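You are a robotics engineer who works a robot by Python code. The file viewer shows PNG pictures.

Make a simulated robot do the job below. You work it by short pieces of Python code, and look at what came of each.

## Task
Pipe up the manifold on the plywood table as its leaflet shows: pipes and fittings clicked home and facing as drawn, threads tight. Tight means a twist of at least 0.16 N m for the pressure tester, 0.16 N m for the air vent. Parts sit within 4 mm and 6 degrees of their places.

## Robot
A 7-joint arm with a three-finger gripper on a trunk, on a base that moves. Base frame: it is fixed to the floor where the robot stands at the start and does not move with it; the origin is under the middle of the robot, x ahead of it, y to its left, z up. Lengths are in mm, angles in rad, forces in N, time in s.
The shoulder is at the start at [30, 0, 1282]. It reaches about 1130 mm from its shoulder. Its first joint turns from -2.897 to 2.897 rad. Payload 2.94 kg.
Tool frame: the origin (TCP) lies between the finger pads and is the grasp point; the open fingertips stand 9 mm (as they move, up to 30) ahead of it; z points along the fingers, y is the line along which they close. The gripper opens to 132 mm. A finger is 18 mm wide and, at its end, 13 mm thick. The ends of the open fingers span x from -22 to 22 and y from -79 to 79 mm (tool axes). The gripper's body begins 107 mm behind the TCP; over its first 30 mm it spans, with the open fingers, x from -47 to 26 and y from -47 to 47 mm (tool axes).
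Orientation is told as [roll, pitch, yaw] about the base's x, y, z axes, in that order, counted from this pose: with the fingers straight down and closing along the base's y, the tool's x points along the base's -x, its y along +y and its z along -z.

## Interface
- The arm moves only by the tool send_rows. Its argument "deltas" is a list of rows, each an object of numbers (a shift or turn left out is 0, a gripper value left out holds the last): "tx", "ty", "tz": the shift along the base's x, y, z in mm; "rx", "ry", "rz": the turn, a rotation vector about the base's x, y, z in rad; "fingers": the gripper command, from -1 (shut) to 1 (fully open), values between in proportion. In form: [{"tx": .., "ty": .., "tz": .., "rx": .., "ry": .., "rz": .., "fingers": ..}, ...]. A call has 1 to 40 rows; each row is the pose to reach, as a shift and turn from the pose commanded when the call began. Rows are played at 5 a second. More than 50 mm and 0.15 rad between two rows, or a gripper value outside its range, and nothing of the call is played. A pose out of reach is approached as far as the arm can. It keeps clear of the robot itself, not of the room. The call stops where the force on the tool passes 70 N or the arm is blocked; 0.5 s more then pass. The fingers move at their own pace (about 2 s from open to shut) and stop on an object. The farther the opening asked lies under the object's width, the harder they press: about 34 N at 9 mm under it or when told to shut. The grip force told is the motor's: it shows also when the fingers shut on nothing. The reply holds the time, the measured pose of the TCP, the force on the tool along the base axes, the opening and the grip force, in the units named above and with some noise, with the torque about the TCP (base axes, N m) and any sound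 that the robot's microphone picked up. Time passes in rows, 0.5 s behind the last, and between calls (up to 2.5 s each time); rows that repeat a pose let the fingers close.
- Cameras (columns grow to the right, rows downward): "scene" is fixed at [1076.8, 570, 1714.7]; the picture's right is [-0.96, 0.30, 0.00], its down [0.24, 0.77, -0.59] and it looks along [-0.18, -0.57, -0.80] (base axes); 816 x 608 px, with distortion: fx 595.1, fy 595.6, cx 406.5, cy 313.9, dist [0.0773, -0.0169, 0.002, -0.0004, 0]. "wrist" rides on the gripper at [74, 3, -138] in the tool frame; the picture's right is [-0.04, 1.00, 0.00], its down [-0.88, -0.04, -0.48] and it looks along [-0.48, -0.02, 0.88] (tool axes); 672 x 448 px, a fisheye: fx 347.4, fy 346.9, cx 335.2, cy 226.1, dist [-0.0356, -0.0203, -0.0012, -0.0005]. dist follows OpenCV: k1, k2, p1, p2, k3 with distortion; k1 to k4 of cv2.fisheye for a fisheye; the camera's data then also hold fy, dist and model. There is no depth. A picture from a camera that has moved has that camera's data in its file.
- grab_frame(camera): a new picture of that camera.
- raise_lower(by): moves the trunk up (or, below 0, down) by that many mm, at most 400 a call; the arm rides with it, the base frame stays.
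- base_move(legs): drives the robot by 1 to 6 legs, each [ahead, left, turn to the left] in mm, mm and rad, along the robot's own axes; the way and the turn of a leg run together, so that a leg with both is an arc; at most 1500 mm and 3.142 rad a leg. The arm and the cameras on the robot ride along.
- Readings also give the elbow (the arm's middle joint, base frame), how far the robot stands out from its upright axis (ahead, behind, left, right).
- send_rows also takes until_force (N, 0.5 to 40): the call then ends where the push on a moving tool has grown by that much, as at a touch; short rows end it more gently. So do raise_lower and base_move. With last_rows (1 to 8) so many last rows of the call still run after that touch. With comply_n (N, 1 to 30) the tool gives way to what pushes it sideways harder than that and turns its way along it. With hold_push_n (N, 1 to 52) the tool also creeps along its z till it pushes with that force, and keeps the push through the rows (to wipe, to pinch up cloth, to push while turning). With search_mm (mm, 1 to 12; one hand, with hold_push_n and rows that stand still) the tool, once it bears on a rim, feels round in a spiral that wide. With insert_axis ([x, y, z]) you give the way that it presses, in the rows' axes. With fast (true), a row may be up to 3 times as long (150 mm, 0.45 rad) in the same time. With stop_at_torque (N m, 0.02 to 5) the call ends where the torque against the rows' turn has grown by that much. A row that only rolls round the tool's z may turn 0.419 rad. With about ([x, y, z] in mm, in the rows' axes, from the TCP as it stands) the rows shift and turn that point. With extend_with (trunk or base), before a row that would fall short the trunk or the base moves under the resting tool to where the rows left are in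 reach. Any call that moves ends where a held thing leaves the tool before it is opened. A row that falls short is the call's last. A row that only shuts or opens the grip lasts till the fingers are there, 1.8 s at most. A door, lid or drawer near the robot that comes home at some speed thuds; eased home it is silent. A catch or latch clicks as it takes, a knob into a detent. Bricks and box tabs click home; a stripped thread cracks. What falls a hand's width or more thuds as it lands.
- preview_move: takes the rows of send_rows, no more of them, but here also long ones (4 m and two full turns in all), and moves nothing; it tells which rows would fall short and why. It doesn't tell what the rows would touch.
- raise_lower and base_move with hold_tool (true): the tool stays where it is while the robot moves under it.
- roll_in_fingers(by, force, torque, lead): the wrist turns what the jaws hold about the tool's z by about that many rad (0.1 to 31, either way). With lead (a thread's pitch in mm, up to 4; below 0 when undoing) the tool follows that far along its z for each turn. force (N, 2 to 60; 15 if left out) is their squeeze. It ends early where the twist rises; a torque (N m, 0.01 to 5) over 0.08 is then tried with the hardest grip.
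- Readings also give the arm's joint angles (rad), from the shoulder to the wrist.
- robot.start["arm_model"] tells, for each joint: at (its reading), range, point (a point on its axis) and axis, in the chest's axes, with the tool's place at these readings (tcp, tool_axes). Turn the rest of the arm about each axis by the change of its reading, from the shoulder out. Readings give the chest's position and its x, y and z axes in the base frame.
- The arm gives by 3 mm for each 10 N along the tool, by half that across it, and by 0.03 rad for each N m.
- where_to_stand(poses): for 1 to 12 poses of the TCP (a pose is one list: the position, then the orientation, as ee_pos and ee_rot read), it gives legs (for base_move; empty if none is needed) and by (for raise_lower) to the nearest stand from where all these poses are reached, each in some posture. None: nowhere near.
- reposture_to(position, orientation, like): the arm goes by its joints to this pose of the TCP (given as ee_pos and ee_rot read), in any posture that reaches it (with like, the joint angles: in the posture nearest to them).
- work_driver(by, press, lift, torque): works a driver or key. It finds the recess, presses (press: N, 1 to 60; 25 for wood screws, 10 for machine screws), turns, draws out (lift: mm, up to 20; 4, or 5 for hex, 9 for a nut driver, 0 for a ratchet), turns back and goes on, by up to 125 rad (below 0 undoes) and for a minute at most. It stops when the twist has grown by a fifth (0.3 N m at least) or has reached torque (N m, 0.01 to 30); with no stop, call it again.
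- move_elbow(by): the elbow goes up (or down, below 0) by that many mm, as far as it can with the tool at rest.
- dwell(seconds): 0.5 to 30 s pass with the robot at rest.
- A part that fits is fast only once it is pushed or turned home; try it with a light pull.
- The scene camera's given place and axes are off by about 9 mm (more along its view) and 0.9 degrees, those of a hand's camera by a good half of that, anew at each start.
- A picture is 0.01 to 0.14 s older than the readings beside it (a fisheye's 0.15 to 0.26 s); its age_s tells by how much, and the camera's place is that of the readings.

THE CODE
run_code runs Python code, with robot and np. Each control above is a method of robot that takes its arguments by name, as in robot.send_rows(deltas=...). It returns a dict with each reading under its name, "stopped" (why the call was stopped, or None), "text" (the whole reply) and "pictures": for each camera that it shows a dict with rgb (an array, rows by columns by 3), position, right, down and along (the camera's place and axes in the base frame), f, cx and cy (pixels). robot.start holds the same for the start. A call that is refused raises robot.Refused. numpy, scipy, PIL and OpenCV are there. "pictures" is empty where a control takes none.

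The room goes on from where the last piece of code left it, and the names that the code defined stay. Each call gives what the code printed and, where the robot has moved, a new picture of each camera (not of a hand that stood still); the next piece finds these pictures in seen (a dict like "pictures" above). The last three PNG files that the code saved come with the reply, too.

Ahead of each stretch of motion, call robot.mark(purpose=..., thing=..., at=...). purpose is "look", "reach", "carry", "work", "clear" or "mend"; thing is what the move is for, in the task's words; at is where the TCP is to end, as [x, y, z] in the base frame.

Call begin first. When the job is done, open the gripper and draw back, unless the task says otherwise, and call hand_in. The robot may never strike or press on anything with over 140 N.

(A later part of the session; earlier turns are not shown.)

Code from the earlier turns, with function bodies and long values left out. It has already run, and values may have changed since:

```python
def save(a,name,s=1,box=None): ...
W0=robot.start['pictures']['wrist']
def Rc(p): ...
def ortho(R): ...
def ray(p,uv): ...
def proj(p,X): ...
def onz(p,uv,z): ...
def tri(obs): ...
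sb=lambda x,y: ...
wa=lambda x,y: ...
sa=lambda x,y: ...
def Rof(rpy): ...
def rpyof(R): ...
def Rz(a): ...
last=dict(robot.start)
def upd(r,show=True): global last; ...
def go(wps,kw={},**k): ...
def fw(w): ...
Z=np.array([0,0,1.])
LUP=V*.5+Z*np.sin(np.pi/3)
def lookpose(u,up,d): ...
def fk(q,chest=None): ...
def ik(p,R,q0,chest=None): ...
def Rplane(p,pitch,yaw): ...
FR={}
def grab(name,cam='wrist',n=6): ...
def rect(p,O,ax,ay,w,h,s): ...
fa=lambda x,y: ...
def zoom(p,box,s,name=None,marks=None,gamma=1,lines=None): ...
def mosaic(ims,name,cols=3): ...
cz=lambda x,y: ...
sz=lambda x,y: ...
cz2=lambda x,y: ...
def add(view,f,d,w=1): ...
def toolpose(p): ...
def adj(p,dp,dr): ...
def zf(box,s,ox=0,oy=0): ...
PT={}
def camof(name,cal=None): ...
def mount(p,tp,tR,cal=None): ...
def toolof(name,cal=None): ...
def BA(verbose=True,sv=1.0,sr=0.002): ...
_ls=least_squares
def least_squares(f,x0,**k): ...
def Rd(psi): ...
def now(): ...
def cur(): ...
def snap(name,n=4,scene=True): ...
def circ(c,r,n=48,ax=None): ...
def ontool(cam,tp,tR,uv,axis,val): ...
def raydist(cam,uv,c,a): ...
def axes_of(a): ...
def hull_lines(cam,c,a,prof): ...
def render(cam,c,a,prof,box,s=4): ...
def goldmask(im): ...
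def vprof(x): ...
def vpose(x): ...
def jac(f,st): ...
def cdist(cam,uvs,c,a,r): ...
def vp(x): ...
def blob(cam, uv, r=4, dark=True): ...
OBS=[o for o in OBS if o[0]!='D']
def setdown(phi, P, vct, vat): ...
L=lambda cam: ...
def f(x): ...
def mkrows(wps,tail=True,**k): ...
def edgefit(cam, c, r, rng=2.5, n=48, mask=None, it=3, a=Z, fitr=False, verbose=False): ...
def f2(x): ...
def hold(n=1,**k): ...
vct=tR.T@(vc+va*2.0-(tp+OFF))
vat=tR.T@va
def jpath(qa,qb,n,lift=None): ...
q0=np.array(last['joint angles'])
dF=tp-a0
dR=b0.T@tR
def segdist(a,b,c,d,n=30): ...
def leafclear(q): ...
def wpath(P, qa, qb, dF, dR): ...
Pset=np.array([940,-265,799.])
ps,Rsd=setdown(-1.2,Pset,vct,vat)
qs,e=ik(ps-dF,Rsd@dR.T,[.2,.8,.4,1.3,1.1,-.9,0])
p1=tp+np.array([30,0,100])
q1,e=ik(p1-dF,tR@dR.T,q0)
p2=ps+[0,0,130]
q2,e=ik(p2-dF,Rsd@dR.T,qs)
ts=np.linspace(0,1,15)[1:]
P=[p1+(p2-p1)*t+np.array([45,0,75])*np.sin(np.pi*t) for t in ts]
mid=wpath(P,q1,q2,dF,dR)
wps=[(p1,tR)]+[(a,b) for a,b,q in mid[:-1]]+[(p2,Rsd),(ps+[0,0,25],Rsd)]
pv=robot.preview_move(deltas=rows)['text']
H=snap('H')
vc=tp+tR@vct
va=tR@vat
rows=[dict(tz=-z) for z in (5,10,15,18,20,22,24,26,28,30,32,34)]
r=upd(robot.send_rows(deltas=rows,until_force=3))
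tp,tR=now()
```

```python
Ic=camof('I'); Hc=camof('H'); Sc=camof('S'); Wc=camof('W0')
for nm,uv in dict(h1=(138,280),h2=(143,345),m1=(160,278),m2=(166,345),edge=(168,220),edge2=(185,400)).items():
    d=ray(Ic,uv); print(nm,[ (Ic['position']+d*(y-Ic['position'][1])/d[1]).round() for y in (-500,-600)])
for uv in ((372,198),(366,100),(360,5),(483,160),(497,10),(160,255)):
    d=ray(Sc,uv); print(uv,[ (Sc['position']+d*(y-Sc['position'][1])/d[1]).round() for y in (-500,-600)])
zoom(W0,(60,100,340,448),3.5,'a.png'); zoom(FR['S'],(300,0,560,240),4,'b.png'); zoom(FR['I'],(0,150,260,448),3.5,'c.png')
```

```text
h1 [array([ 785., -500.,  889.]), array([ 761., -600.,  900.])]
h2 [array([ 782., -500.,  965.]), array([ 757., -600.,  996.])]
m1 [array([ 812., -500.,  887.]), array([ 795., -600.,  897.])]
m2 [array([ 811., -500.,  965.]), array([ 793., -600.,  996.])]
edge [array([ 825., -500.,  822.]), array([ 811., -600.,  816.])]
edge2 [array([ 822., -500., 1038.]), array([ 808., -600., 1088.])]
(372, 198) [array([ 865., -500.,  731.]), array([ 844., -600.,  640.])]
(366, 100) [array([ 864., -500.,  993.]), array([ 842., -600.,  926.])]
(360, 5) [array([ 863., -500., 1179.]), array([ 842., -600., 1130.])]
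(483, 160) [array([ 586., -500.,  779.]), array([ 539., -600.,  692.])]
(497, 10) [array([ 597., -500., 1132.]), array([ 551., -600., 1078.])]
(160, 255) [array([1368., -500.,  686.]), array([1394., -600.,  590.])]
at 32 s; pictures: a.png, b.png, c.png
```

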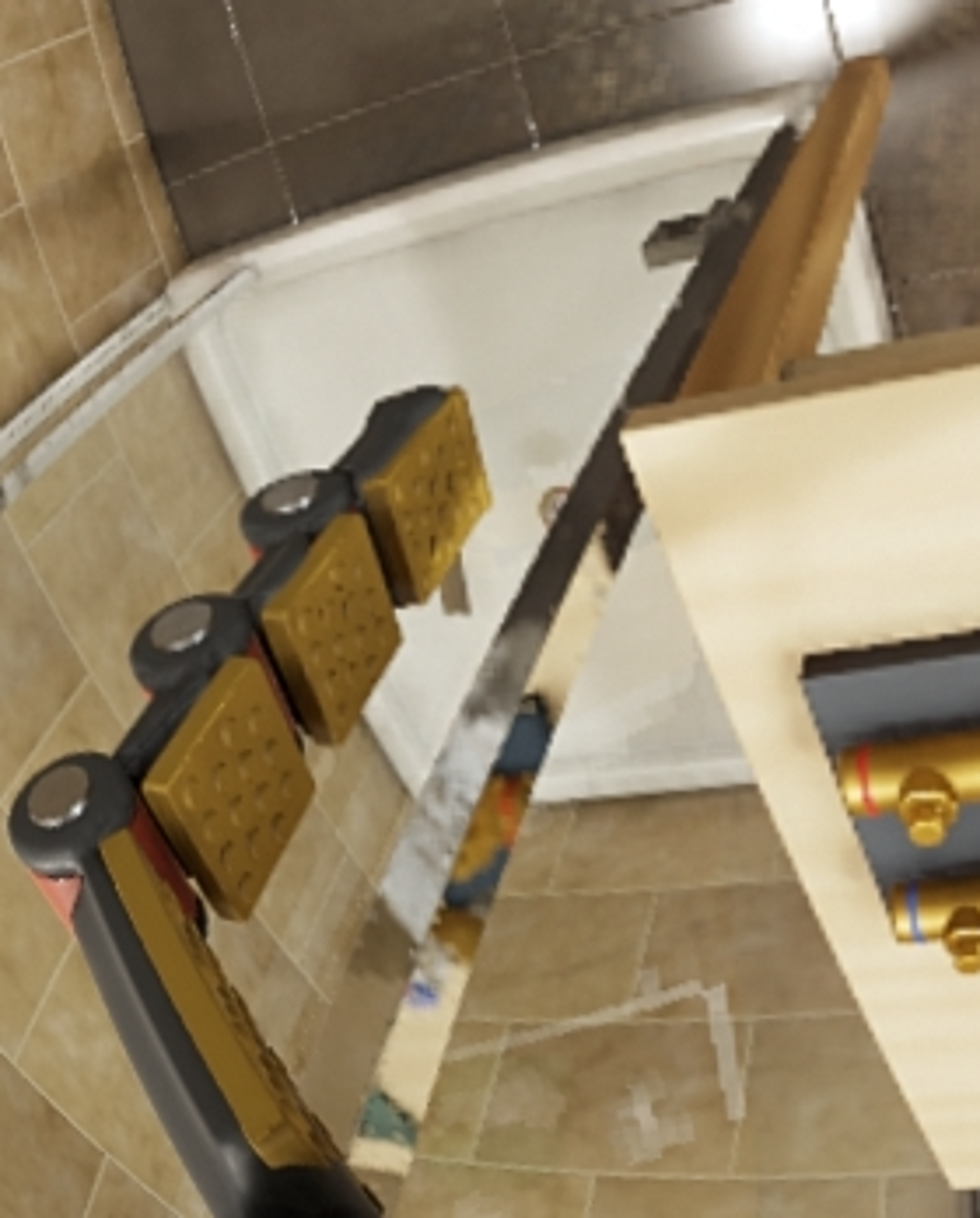

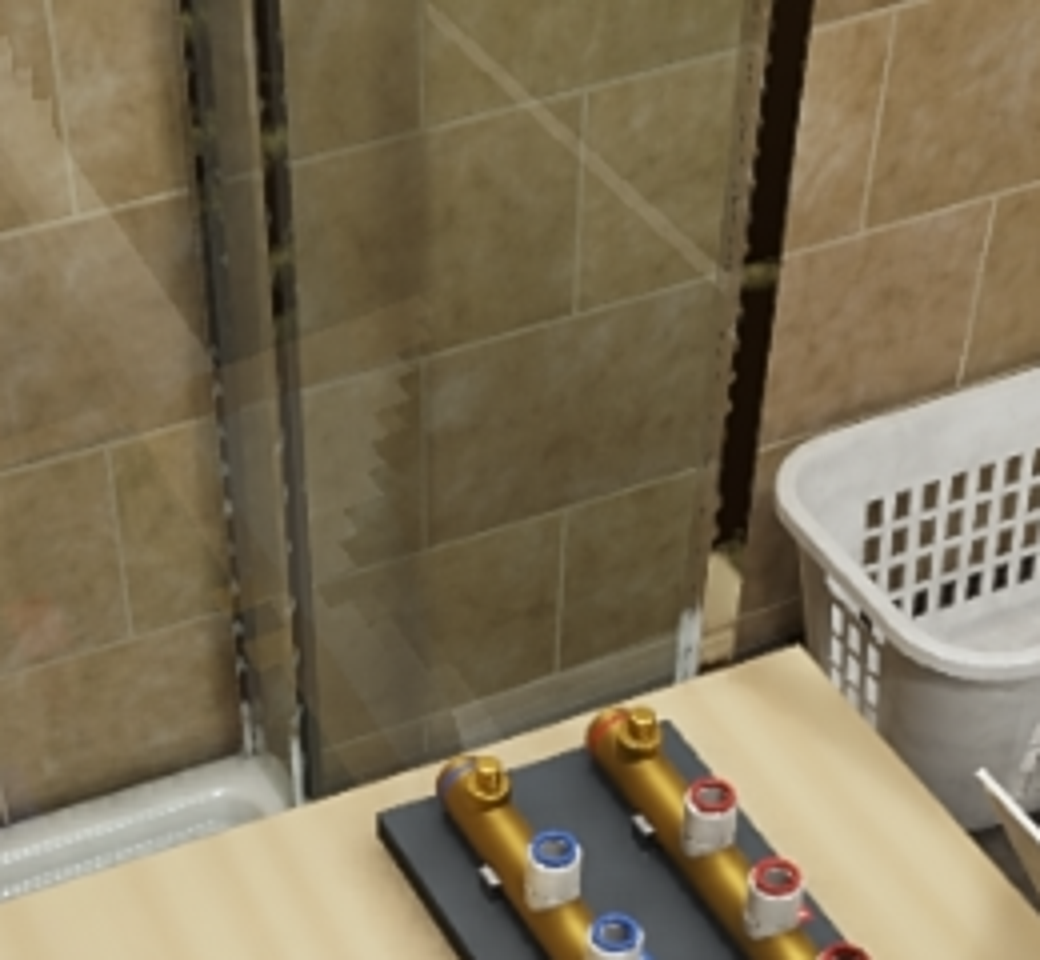

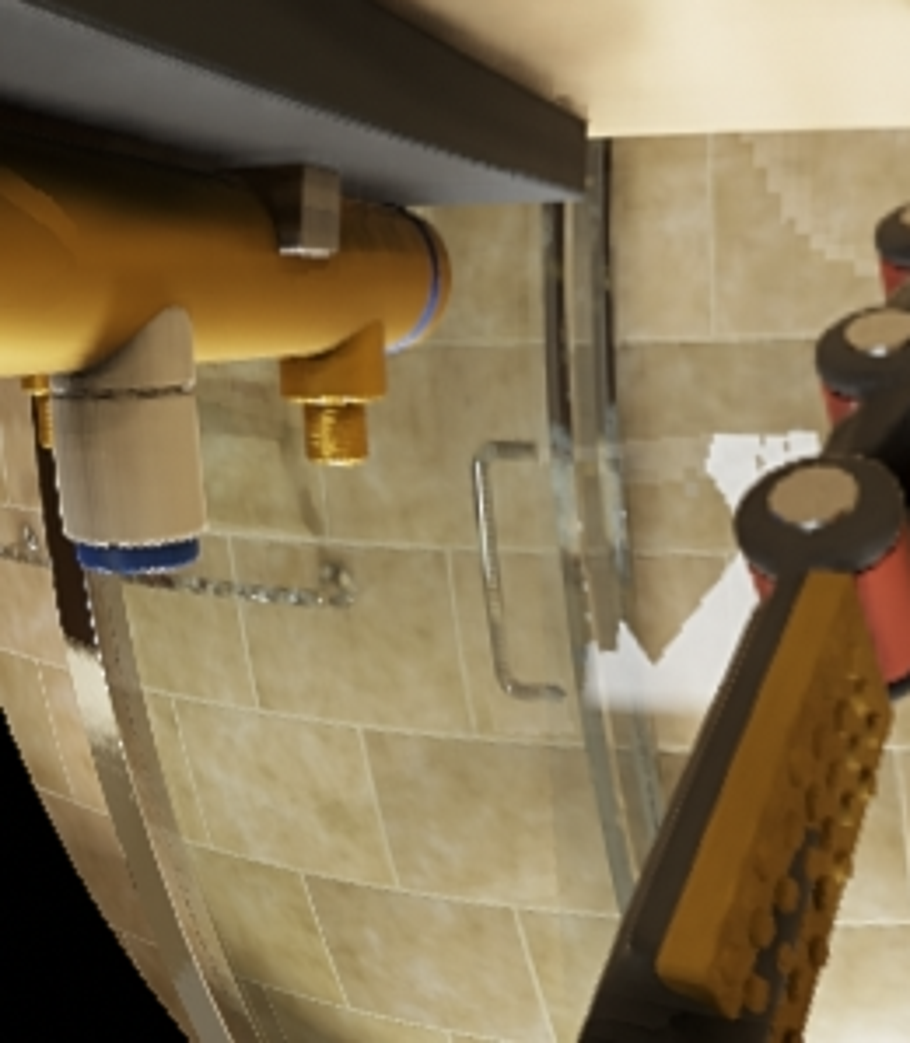

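```python
tp,tR=now(); q0=np.array(last['joint angles']); a0,b0,_=fk(q0); dF=tp-a0; dR=b0.T@tR
VB=tp+tR@vct
p1=tp+np.array([-6,15,70]); q1,e=ik(p1-dF,tR@dR.T,q0)
p2=np.array([VB[0],VB[1],935.]); R2=Rd(0.45); q2,e=ik(p2-dF,R2@dR.T,[.35,.9,.2,1.2,0,.8,-.8]); print(q1,q2,e)
ts=np.linspace(0,1,12)[1:]
mid=wpath([p1+(p2-p1)*t+Z*18*np.sin(np.pi*t) for t in ts],q1,q2,dF,dR)
for p,R,q in mid: print(p.round(),'cam',(p+R@[71,3,-127]).round(),'wrist',(p+R@[0,0,-268]).round(),round(leafclear(q)))
p3=np.array([VB[0],VB[1],908.])
rows=mkrows([(p1,tR)]+[(a,b) for a,b,q in mid[:-1]]+[(p2,R2),(p3,R2)],blend=25,astep=.14,step=35)
rows=[dict(fingers=fw(60))]+rows
pv=robot.preview_move(deltas=rows)['text']; print(len(rows),pv)
if pv.startswith('every'):
    robot.mark(purpose='mend',thing='air vent',at=[VB[0],VB[1],848])
    r=upd(robot.send_rows(deltas=rows)); print(r['joint angles'])
    J=snap('J'); vc=VB; va=Z
    mosaic([zoom(J,(220,60,470,300),3.5,lines=L(J)),zoom(camof('sJ'),(290,200,420,330),6.5,lines=L(camof('sJ')))],'a.png',2)
```

```text
[ 0.02  1.13  0.03  1.66  1.38 -0.95 -0.36] [ 0.37  0.98  0.19  1.14  0.01  0.82 -0.82] 0.00018387633447897823
[ 924. -231.  920.] cam [ 857. -104.  939.] wrist [ 823.  -42. 1081.] 146
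[ 926. -234.  926.] cam [ 844. -119.  961.] wrist [ 812.  -75. 1110.] 141
[ 927. -238.  932.] cam [ 833. -138.  981.] wrist [ 805. -109. 1134.] 150
[ 928. -241.  937.] cam [ 825. -158.  997.] wrist [ 803. -144. 1153.] 170
[ 929. -244.  941.] cam [ 820. -180. 1011.] wrist [ 806. -177. 1169.] 197
[ 931. -247.  943.] cam [ 818. -203. 1023.] wrist [ 814. -207. 1181.] 226
[ 932. -251.  943.] cam [ 820. -226. 1032.] wrist [ 828. -233. 1190.] 255
[ 933. -254.  942.] cam [ 826. -248. 1041.] wrist [ 849. -253. 1197.] 283
[ 935. -257.  941.] cam [ 837. -267. 1048.] wrist [ 874. -266. 1202.] 305
[ 936. -261.  938.] cam [ 852. -282. 1055.] wrist [ 904. -270. 1204.] 320
[ 937. -264.  935.] cam [ 872. -292. 1062.] wrist [ 937. -264. 1203.] 327
21 every row is in reach
t 37.8 pos [937.4, -265.0, 909.3] rot [0.001, -0.001, 0.449] F [-0.1, -0.4, -1.4] T [-0.01, -0.02, 0.0] w 60.2 ff 0.1 stopped: None
   extra {"joints allow a turn about the tool's z of": [3.84, -2.094]}
[0.363, 1.166, -0.12, 1.323, 0.005, 0.768, -0.82]
J tool [ 937.81 -265.85  908.03] [0.0022, -0.0046, 0.4496]
at 38 s; pictures: scene, wrist, a.png
```

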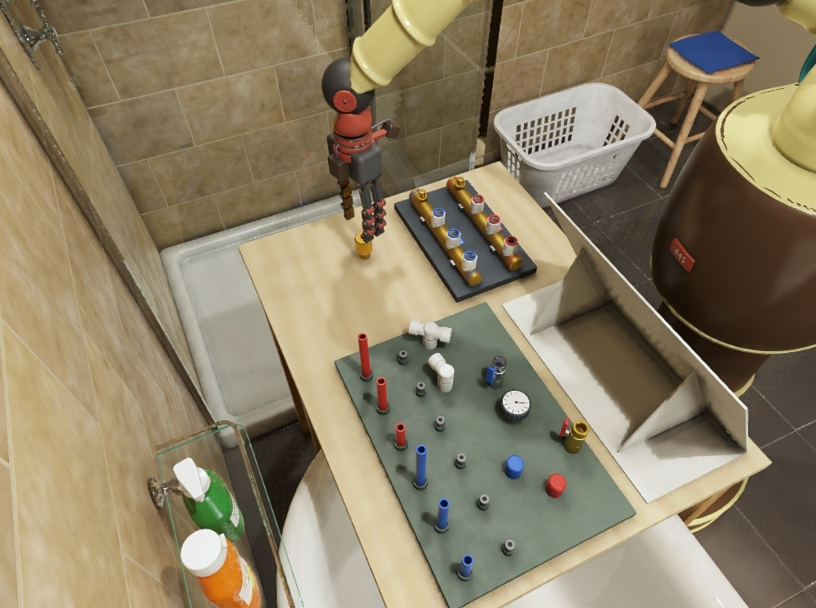

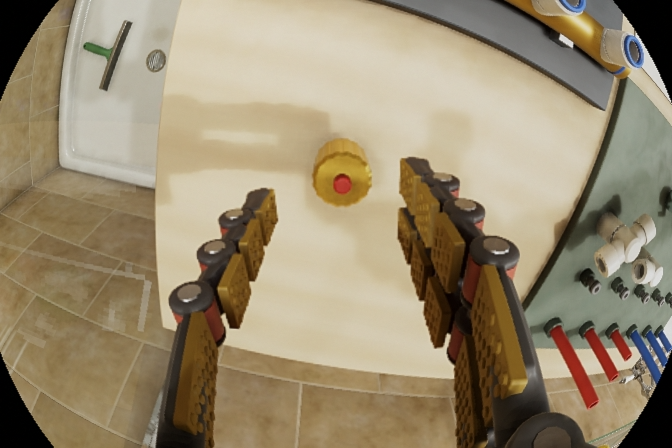

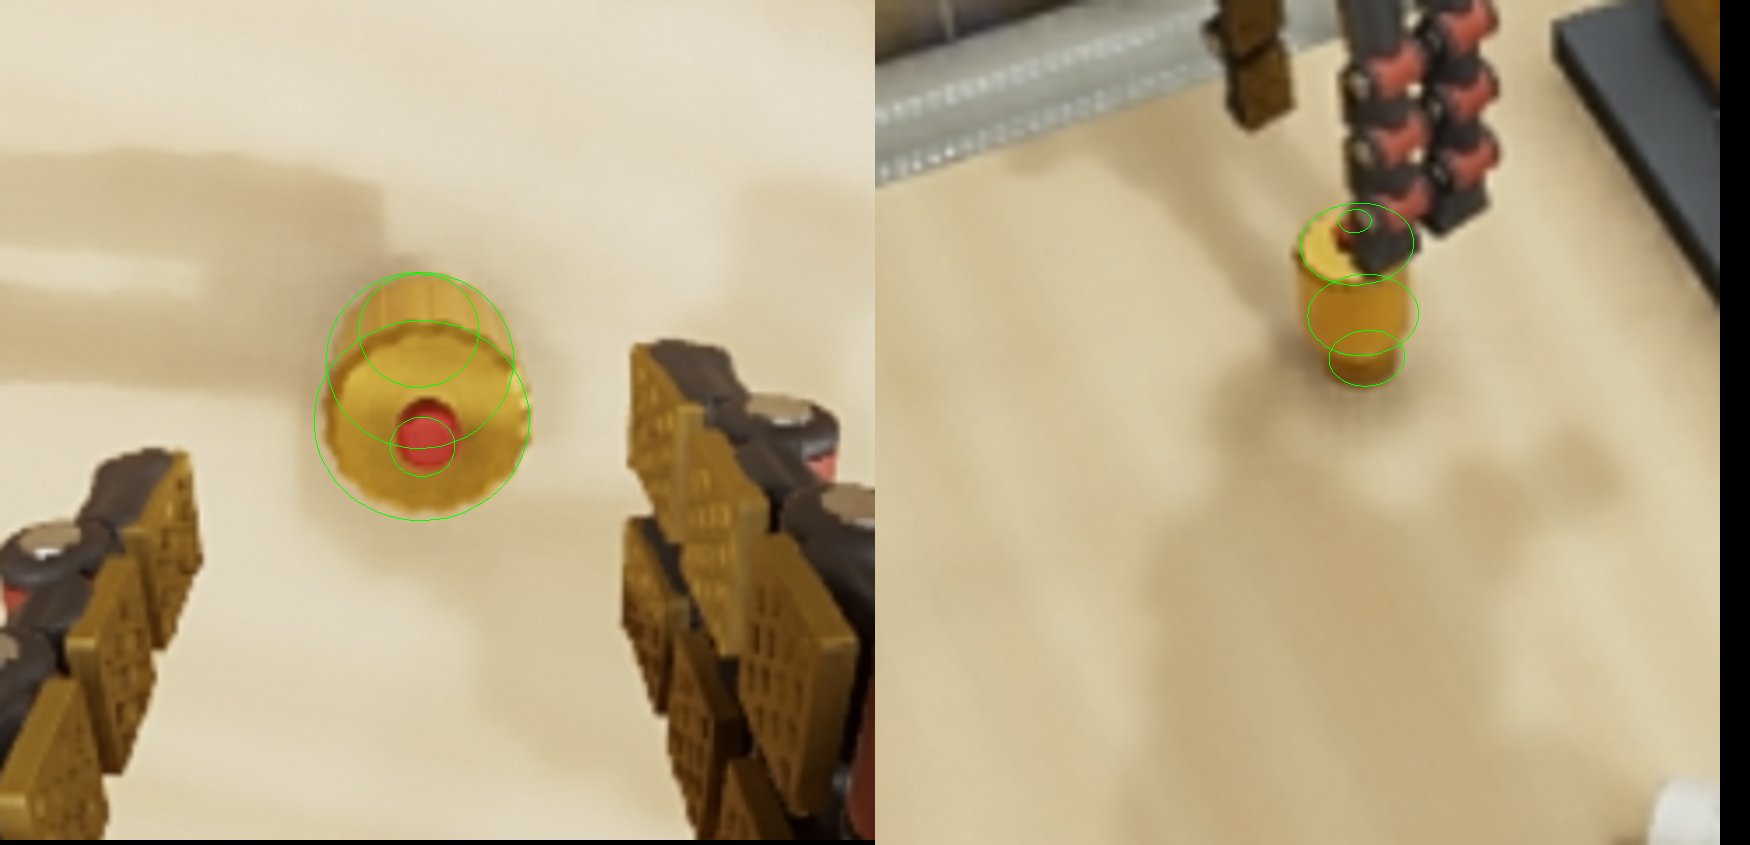

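```python
mosaic([zoom(J,(520,0,672,130),7,marks=[proj(J,PT[k]) for k in PT]),zoom(J,(500,260,672,420),6,marks=[proj(J,PT[k]) for k in PT])],'a.png',2)
Ic=camof('I'); Hc=camof('H')
mosaic([zoom(Hc,(0,130,200,290),5,marks=[proj(Hc,PT[k]) for k in PT]),zoom(Ic,(0,165,200,325),5,marks=[proj(Ic,PT[k]) for k in PT])],'b.png',2)
mosaic([zoom(J,(300,125,385,220),9),zoom(FR['sJ'],(335,185,395,270),10)],'c.png',2)
```

```text
at 38 s; pictures: b.png, c.png
```

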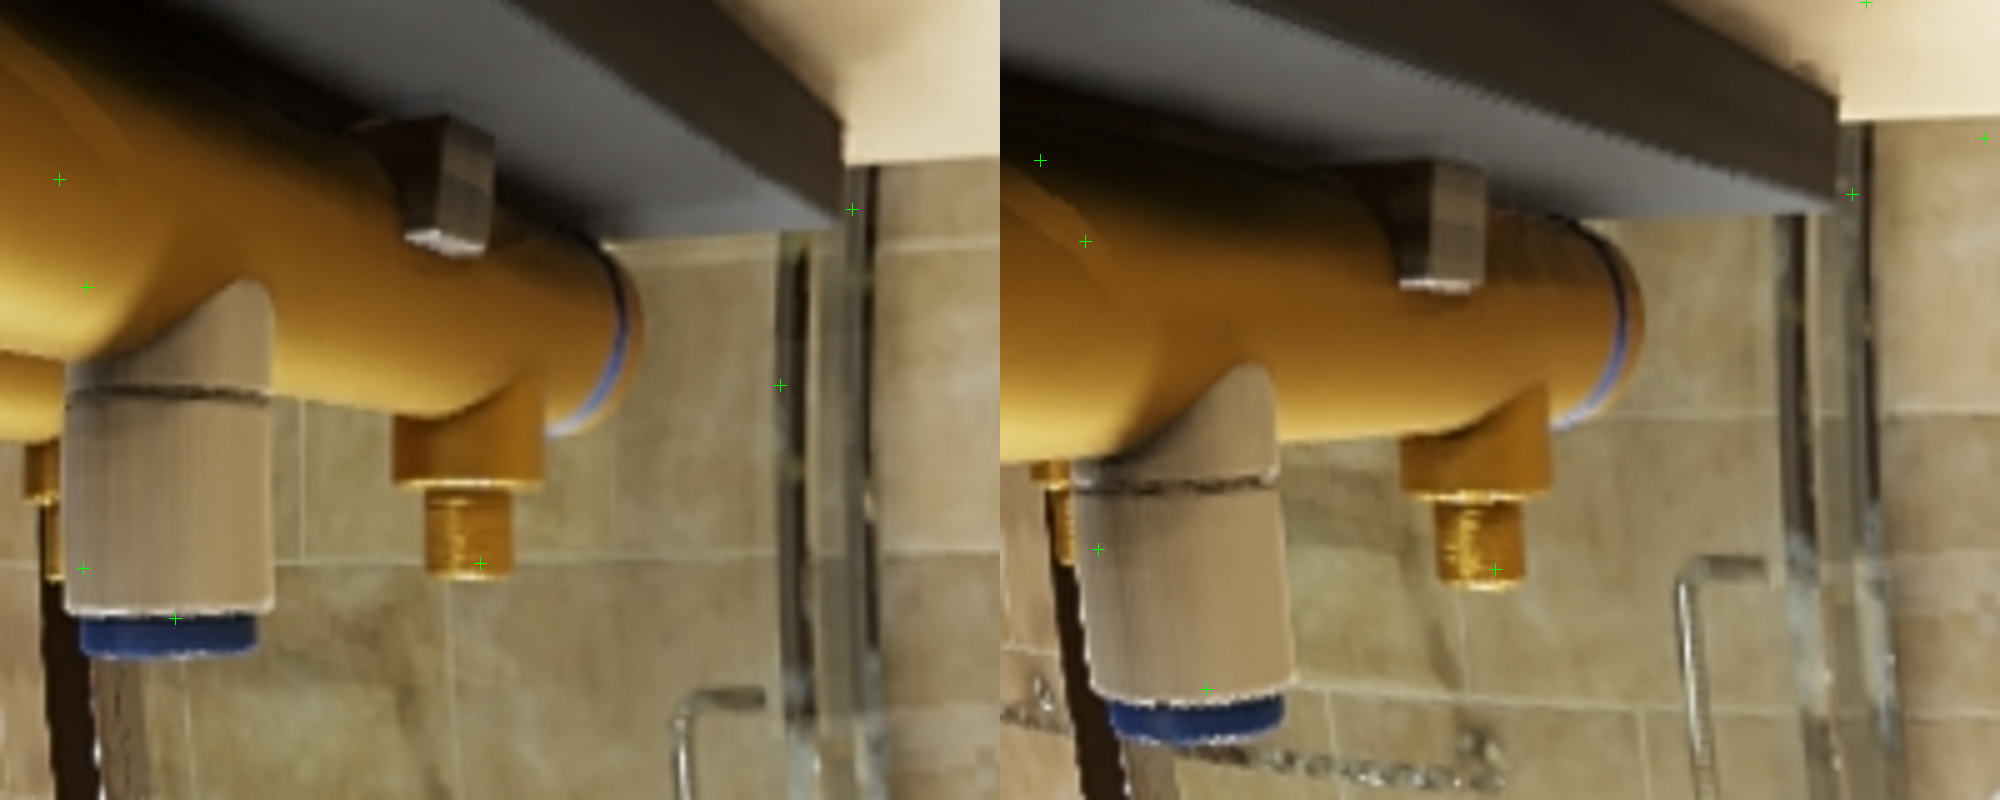

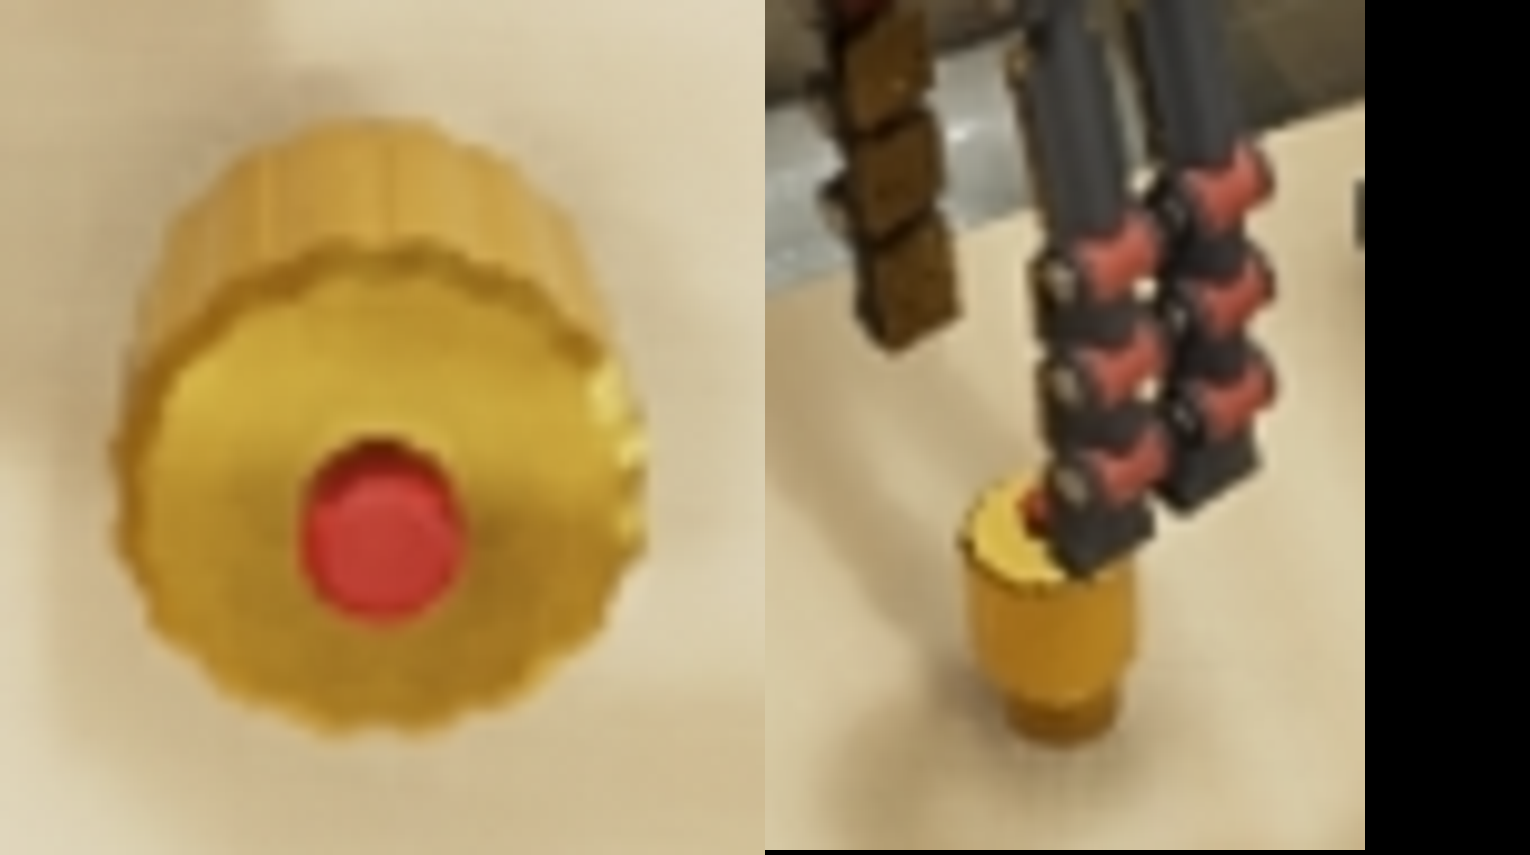

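View /workdir/runs/start0/a.png

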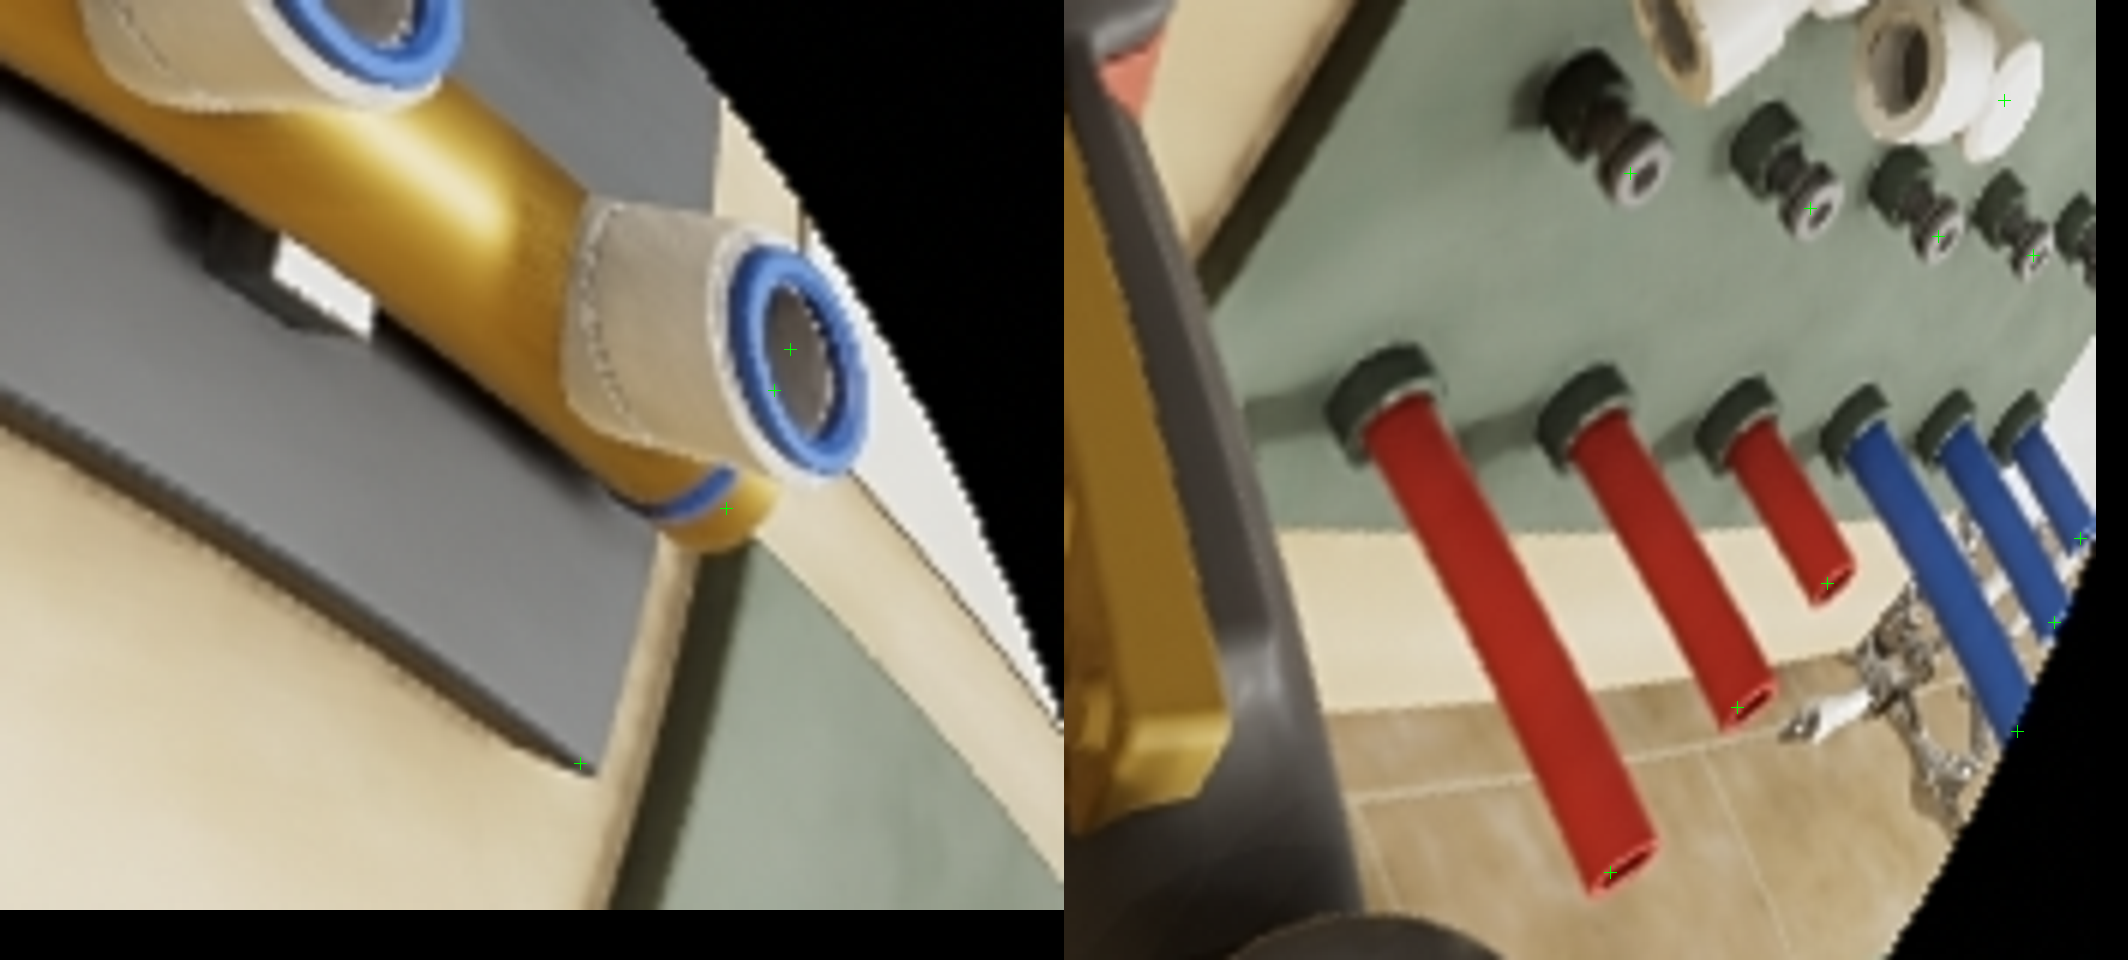

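```python
add('H',zf((0,130),5),dict(c1=(168,655),cs=(469,578),plFR=(840,223)))
add('I',zf((0,165),5,1000),dict(c1=(1198,735),cs=(1482,588),plFR=(1835,211)))
add('J',zf((520,0),7),dict(c3=(805,359),plFL=(598,772)))
add('J',zf((500,260),6,1064),dict(i1=(1642,177),i2=(1819,213),i3=(1946,241),i4=(2037,258),redL=(1624,869),redM=(1749,707),redS=(1835,586)))
add('J',zf((300,125),9),dict(v2=(380,497))); add('S',zf((335,185),10,765),dict(v2=(1048,533)))
OBS=[o for o in OBS if not o[1].startswith('mat')]
for k in [k for k in PT if k.startswith('mat')]: del PT[k]
BA()
```

```text
cost 50.17743269238011 scene [-14.62   3.67  11.8 ] [ 0.66 -0.5  -0.35] wrist [-1.97 -0.19 10.03] [-0.53 -0.18  0.04] sd [0.45 0.36 0.91] [0.12 0.09 0.08] tip [7.04 0.31]
A [ 1.67  3.25 -1.03] [-0.04  0.04 -0.11]
B [0.04 0.01 1.  ] [ 0.01 -0.01 -0.  ]
C [1.72 0.22 0.4 ] [ 0.04 -0.05 -0.02]
E [-0.63 -0.3   1.69] [-0.01 -0.1   0.03]
F [-0.98  0.06  0.29] [-0.04  0.06 -0.01]
H [-0.2   0.04 -0.95] [-0.02 -0.04  0.01]
I [ 0.32 -0.66 -1.36] [-0.1  -0.1   0.06]
J [-0.26  0.28  0.21] [-0.08  0.07  0.02]
W0 [-1.28  1.01 -0.45] [ 0.2  -0.1   0.09]
blueL [973.3 232.3 931.9] [0.8 0.7 1.1] []
blueM [962.2 301.6 901.6] [0.8 0.7 1.1] []
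blueS [951.6 370.7 871.7] [0.8 0.7 1.1] []
c1 [ 779.7 -263.8  876.9] [0.8 0.9 0.9] [('A', [0.4, 1.1])]
c2 [ 769.8 -199.8  876.7] [0.8 0.9 0.9] []
c3 [ 760.5 -135.6  876.7] [0.7 0.8 0.9] []
capb [829.7 255.2 842.1] [0.7 0.7 1.4] []
capr [781.1 298.9 842.1] [0.6 0.6 1.4] []
cs [ 790.4 -338.5  870.9] [0.8 1.1 0.9] [('A', [-0.5, -0.8])]
elbow [880.6  82.6 863.6] [0.7 1.  1.6] []
gauge [789.9 163.4 850.2] [0.6 0.8 1.3] []
h1 [ 690.6 -276.7  876.7] [0.9 1.  0.9] [('A', [-0.8, 0.9])]
h2 [ 681.2 -213.   876.7] [0.8 0.9 0.9] []
h3 [ 671.5 -148.4  876.7] [0.8 0.9 0.9] []
hs [ 702.  -351.7  871.1] [1.  1.1 0.9] [('A', [0.2, -0.7])]
i1 [936.   13.6 837.8] [0.6 0.8 1. ] []
i2 [925.   82.6 837.8] [0.6 0.8 1. ] []
i3 [914.7 151.9 837.9] [0.6 0.7 1.1] []
i4 [903.9 221.4 837.8] [0.7 0.6 1.1] []
i5 [893.  290.9 837.8] [0.7 0.6 1.1] []
i6 [882.4 360.7 837.8] [0.7 0.7 1.1] []
plFL [798.  -90.4 818.5] [0.6 0.8 0.9] []
plFR [ 841.1 -375.2  818.5] [0.7 1.6 0.9] []
plNL [ 622.  -117.3  818.5] [1.2 1.3 0.9] []
plNR [ 664.7 -401.4  818.5] [1.1 1.2 0.9] []
redL [1004.8   24.6  931.9] [0.7 1.  1.1] []
redM [994.5  93.5 901.6] [0.7 1.  1.1] []
redS [983.8 163.3 871.7] [0.7 0.7 1.1] []
stL [652.8 353.4 802.2] [0.9 0.7 1.4] []
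stR [717.5 -60.6 802.1] [0.7 1.3 1.4] []
tblFR [1179.7 -366.8  800.5] [1.7 1.8 2. ] [('C', [0.2, -0.9])]
tee [878.4  -9.4 863.4] [0.7 1.3 1.6] []
topL [ 611.6  347.1 1066.6] [1.4 1.2 1.2] []
topR [ 675.8  -68.4 1066.6] [1.5 1.1 1.2] [('S', [0.0, -1.5])]
v2 [ 936.5 -262.8  850.1] [0.8 0.9 1.4] []
vblue [796.6  99.9 877.4] [0.6 0.8 1.1] []
vent [791.1 353.6 868.9] [0.7 0.7 1.5] []
vred [723.3 243.5 877.4] [0.6 0.6 1.1] []
S W0 -9 -66 [0.23 0.04]
S W0 9 -66 [ 1.02 -0.04]
S W0 -22 66 [-0.82  0.59]
S C -9 -66 [-0.47  0.14]
S C 9 -66 [-0.9   0.47]
S C -22 66 [-0.82 -0.39]
C C 9 -66 [-0.34  0.26]
C C -9 -66 [-0.02  0.3 ]
C C 22 66 [ 0.16 -0.63]
C C 4 66 [-0.39  0.07]
C C -4 66 [0.07 0.17]
C C -22 66 [ 0.08 -0.18]
at 38 s; pictures: none, as the robot has not moved
```

```python
def rel(view,wps,**k):
    tp,tR=toolof(view); return mkrows(wps,p0=tp,Rs=tR,**k)
def close_rows(rows,w,n=0):
    e=dict(rows[-1]); e['fingers']=fw(w); return rows+[e]+[dict(e) for i in range(n)]
tgt=np.r_[PT['v2'][:2],851.]
robot.mark(purpose='reach',thing='air vent',at=tgt.tolist())
rows=close_rows(rel('J',[(tgt,Rd(0.45))],step=22,fing=(fw(48),0)),24)
r=upd(robot.send_rows(deltas=rows))
K=snap('K'); tp,tR=toolof('K'); vc=tp+tR@[0,0,51]; va=-tR[:,2]
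zoom(K,(240,120,440,330),5,'a.png',lines=L(K))
```

```text
t 40.8 pos [935.9, -262.9, 851.3] rot [0.001, 0.005, 0.45] F [0.4, -0.1, -0.2] T [0.03, 0.01, 0.01] w 33.2 ff 33.6 stopped: None
   extra {"joints allow a turn about the tool's z of": [3.665, -2.094]}
K tool [ 935.13 -263.27  851.94] [0.0007, 0.0049, 0.453]
at 41 s; pictures: scene, wrist, a.png
```

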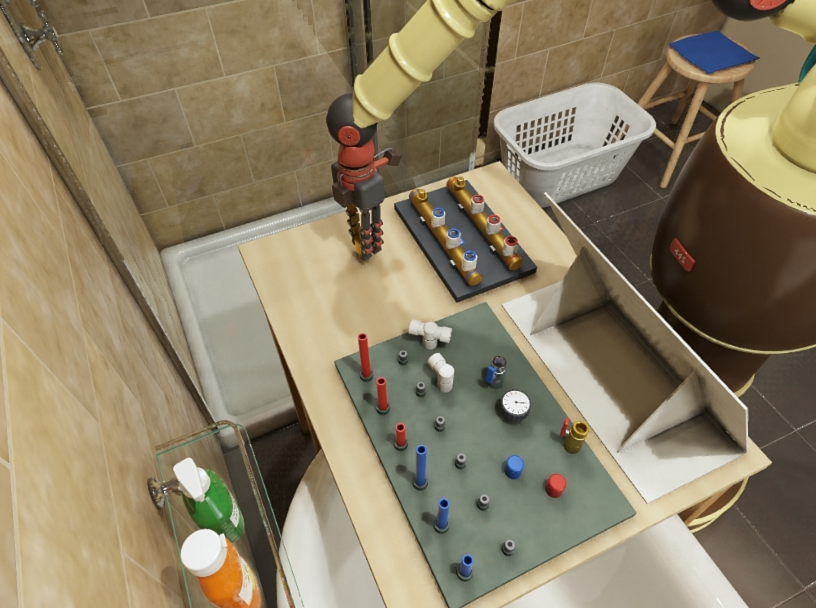

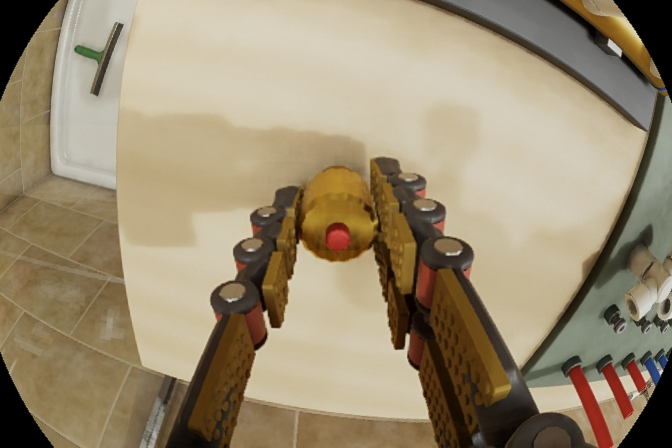

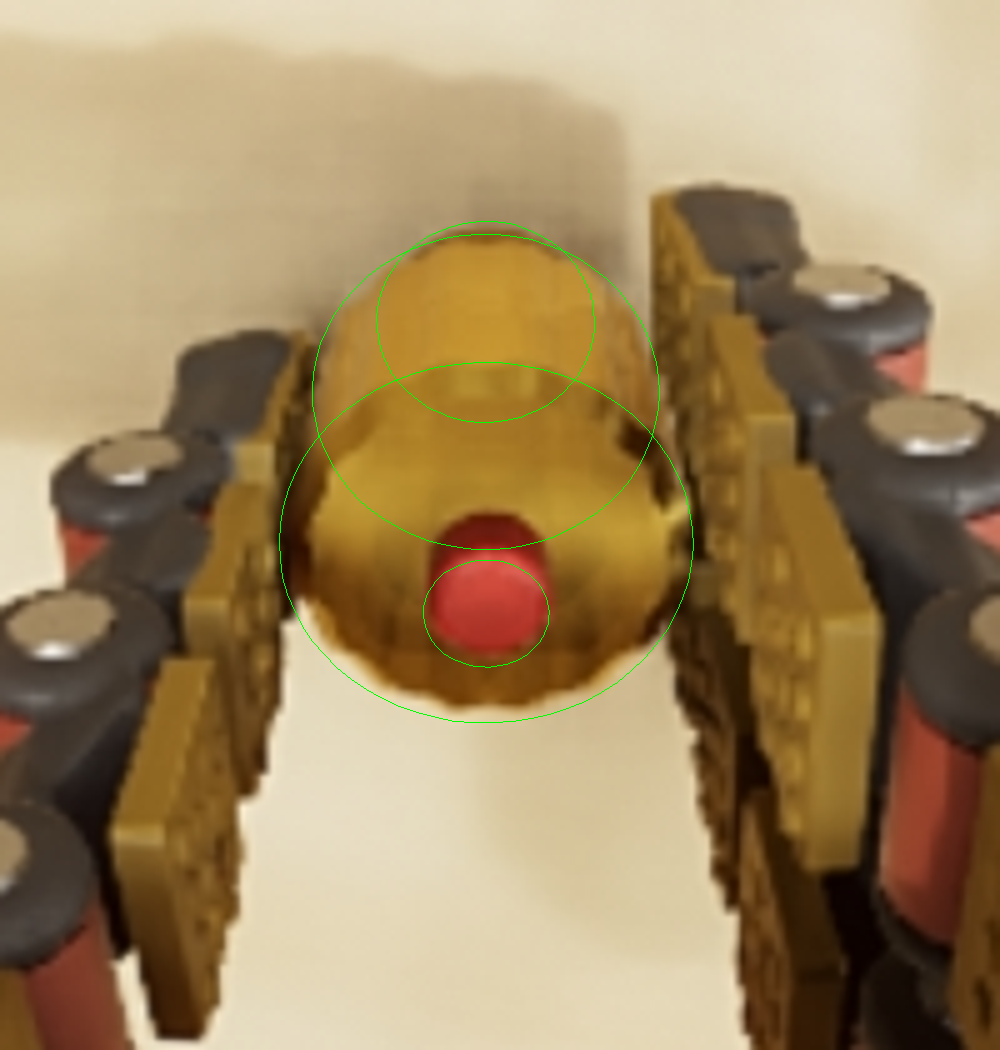

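```python
tp,tR=now(); PSI=1.9
tgt=np.r_[PT['hs'][:2],968.]
robot.mark(purpose='carry',thing='air vent',at=[tgt[0],tgt[1],920])
r=go([(tp+[-8,-3,90],Rd(.6)),(tp*.6+tgt*.4+[0,0,75],Rd(1.1)),(tgt,Rd(PSI))],astep=.14); print(r['joint angles'])
M=snap('M1')
zoom(M,(170,60,520,448),4,'a.png',marks=[proj(M,PT[k]) for k in PT])
zoom(camof('sM1'),(400,110,540,280),7,'b.png')
```

```text
t 44.1 pos [702.5, -351.5, 966.3] rot [-0.003, -0.004, 1.889] F [0.5, -0.2, -0.7] T [0.01, 0.0, 0.02] w 33.2 ff 33.3 stopped: None
   extra {"joints allow a turn about the tool's z of": [5.585, -0.349]}
[0.651, 0.73, 0.061, 1.84, 0.01, 0.508, -2.553]
M1 tool [ 702.28 -352.55  968.04] [-0.0013, -0.0032, 1.8899]
at 44 s; pictures: scene, wrist, a.png, b.png
```

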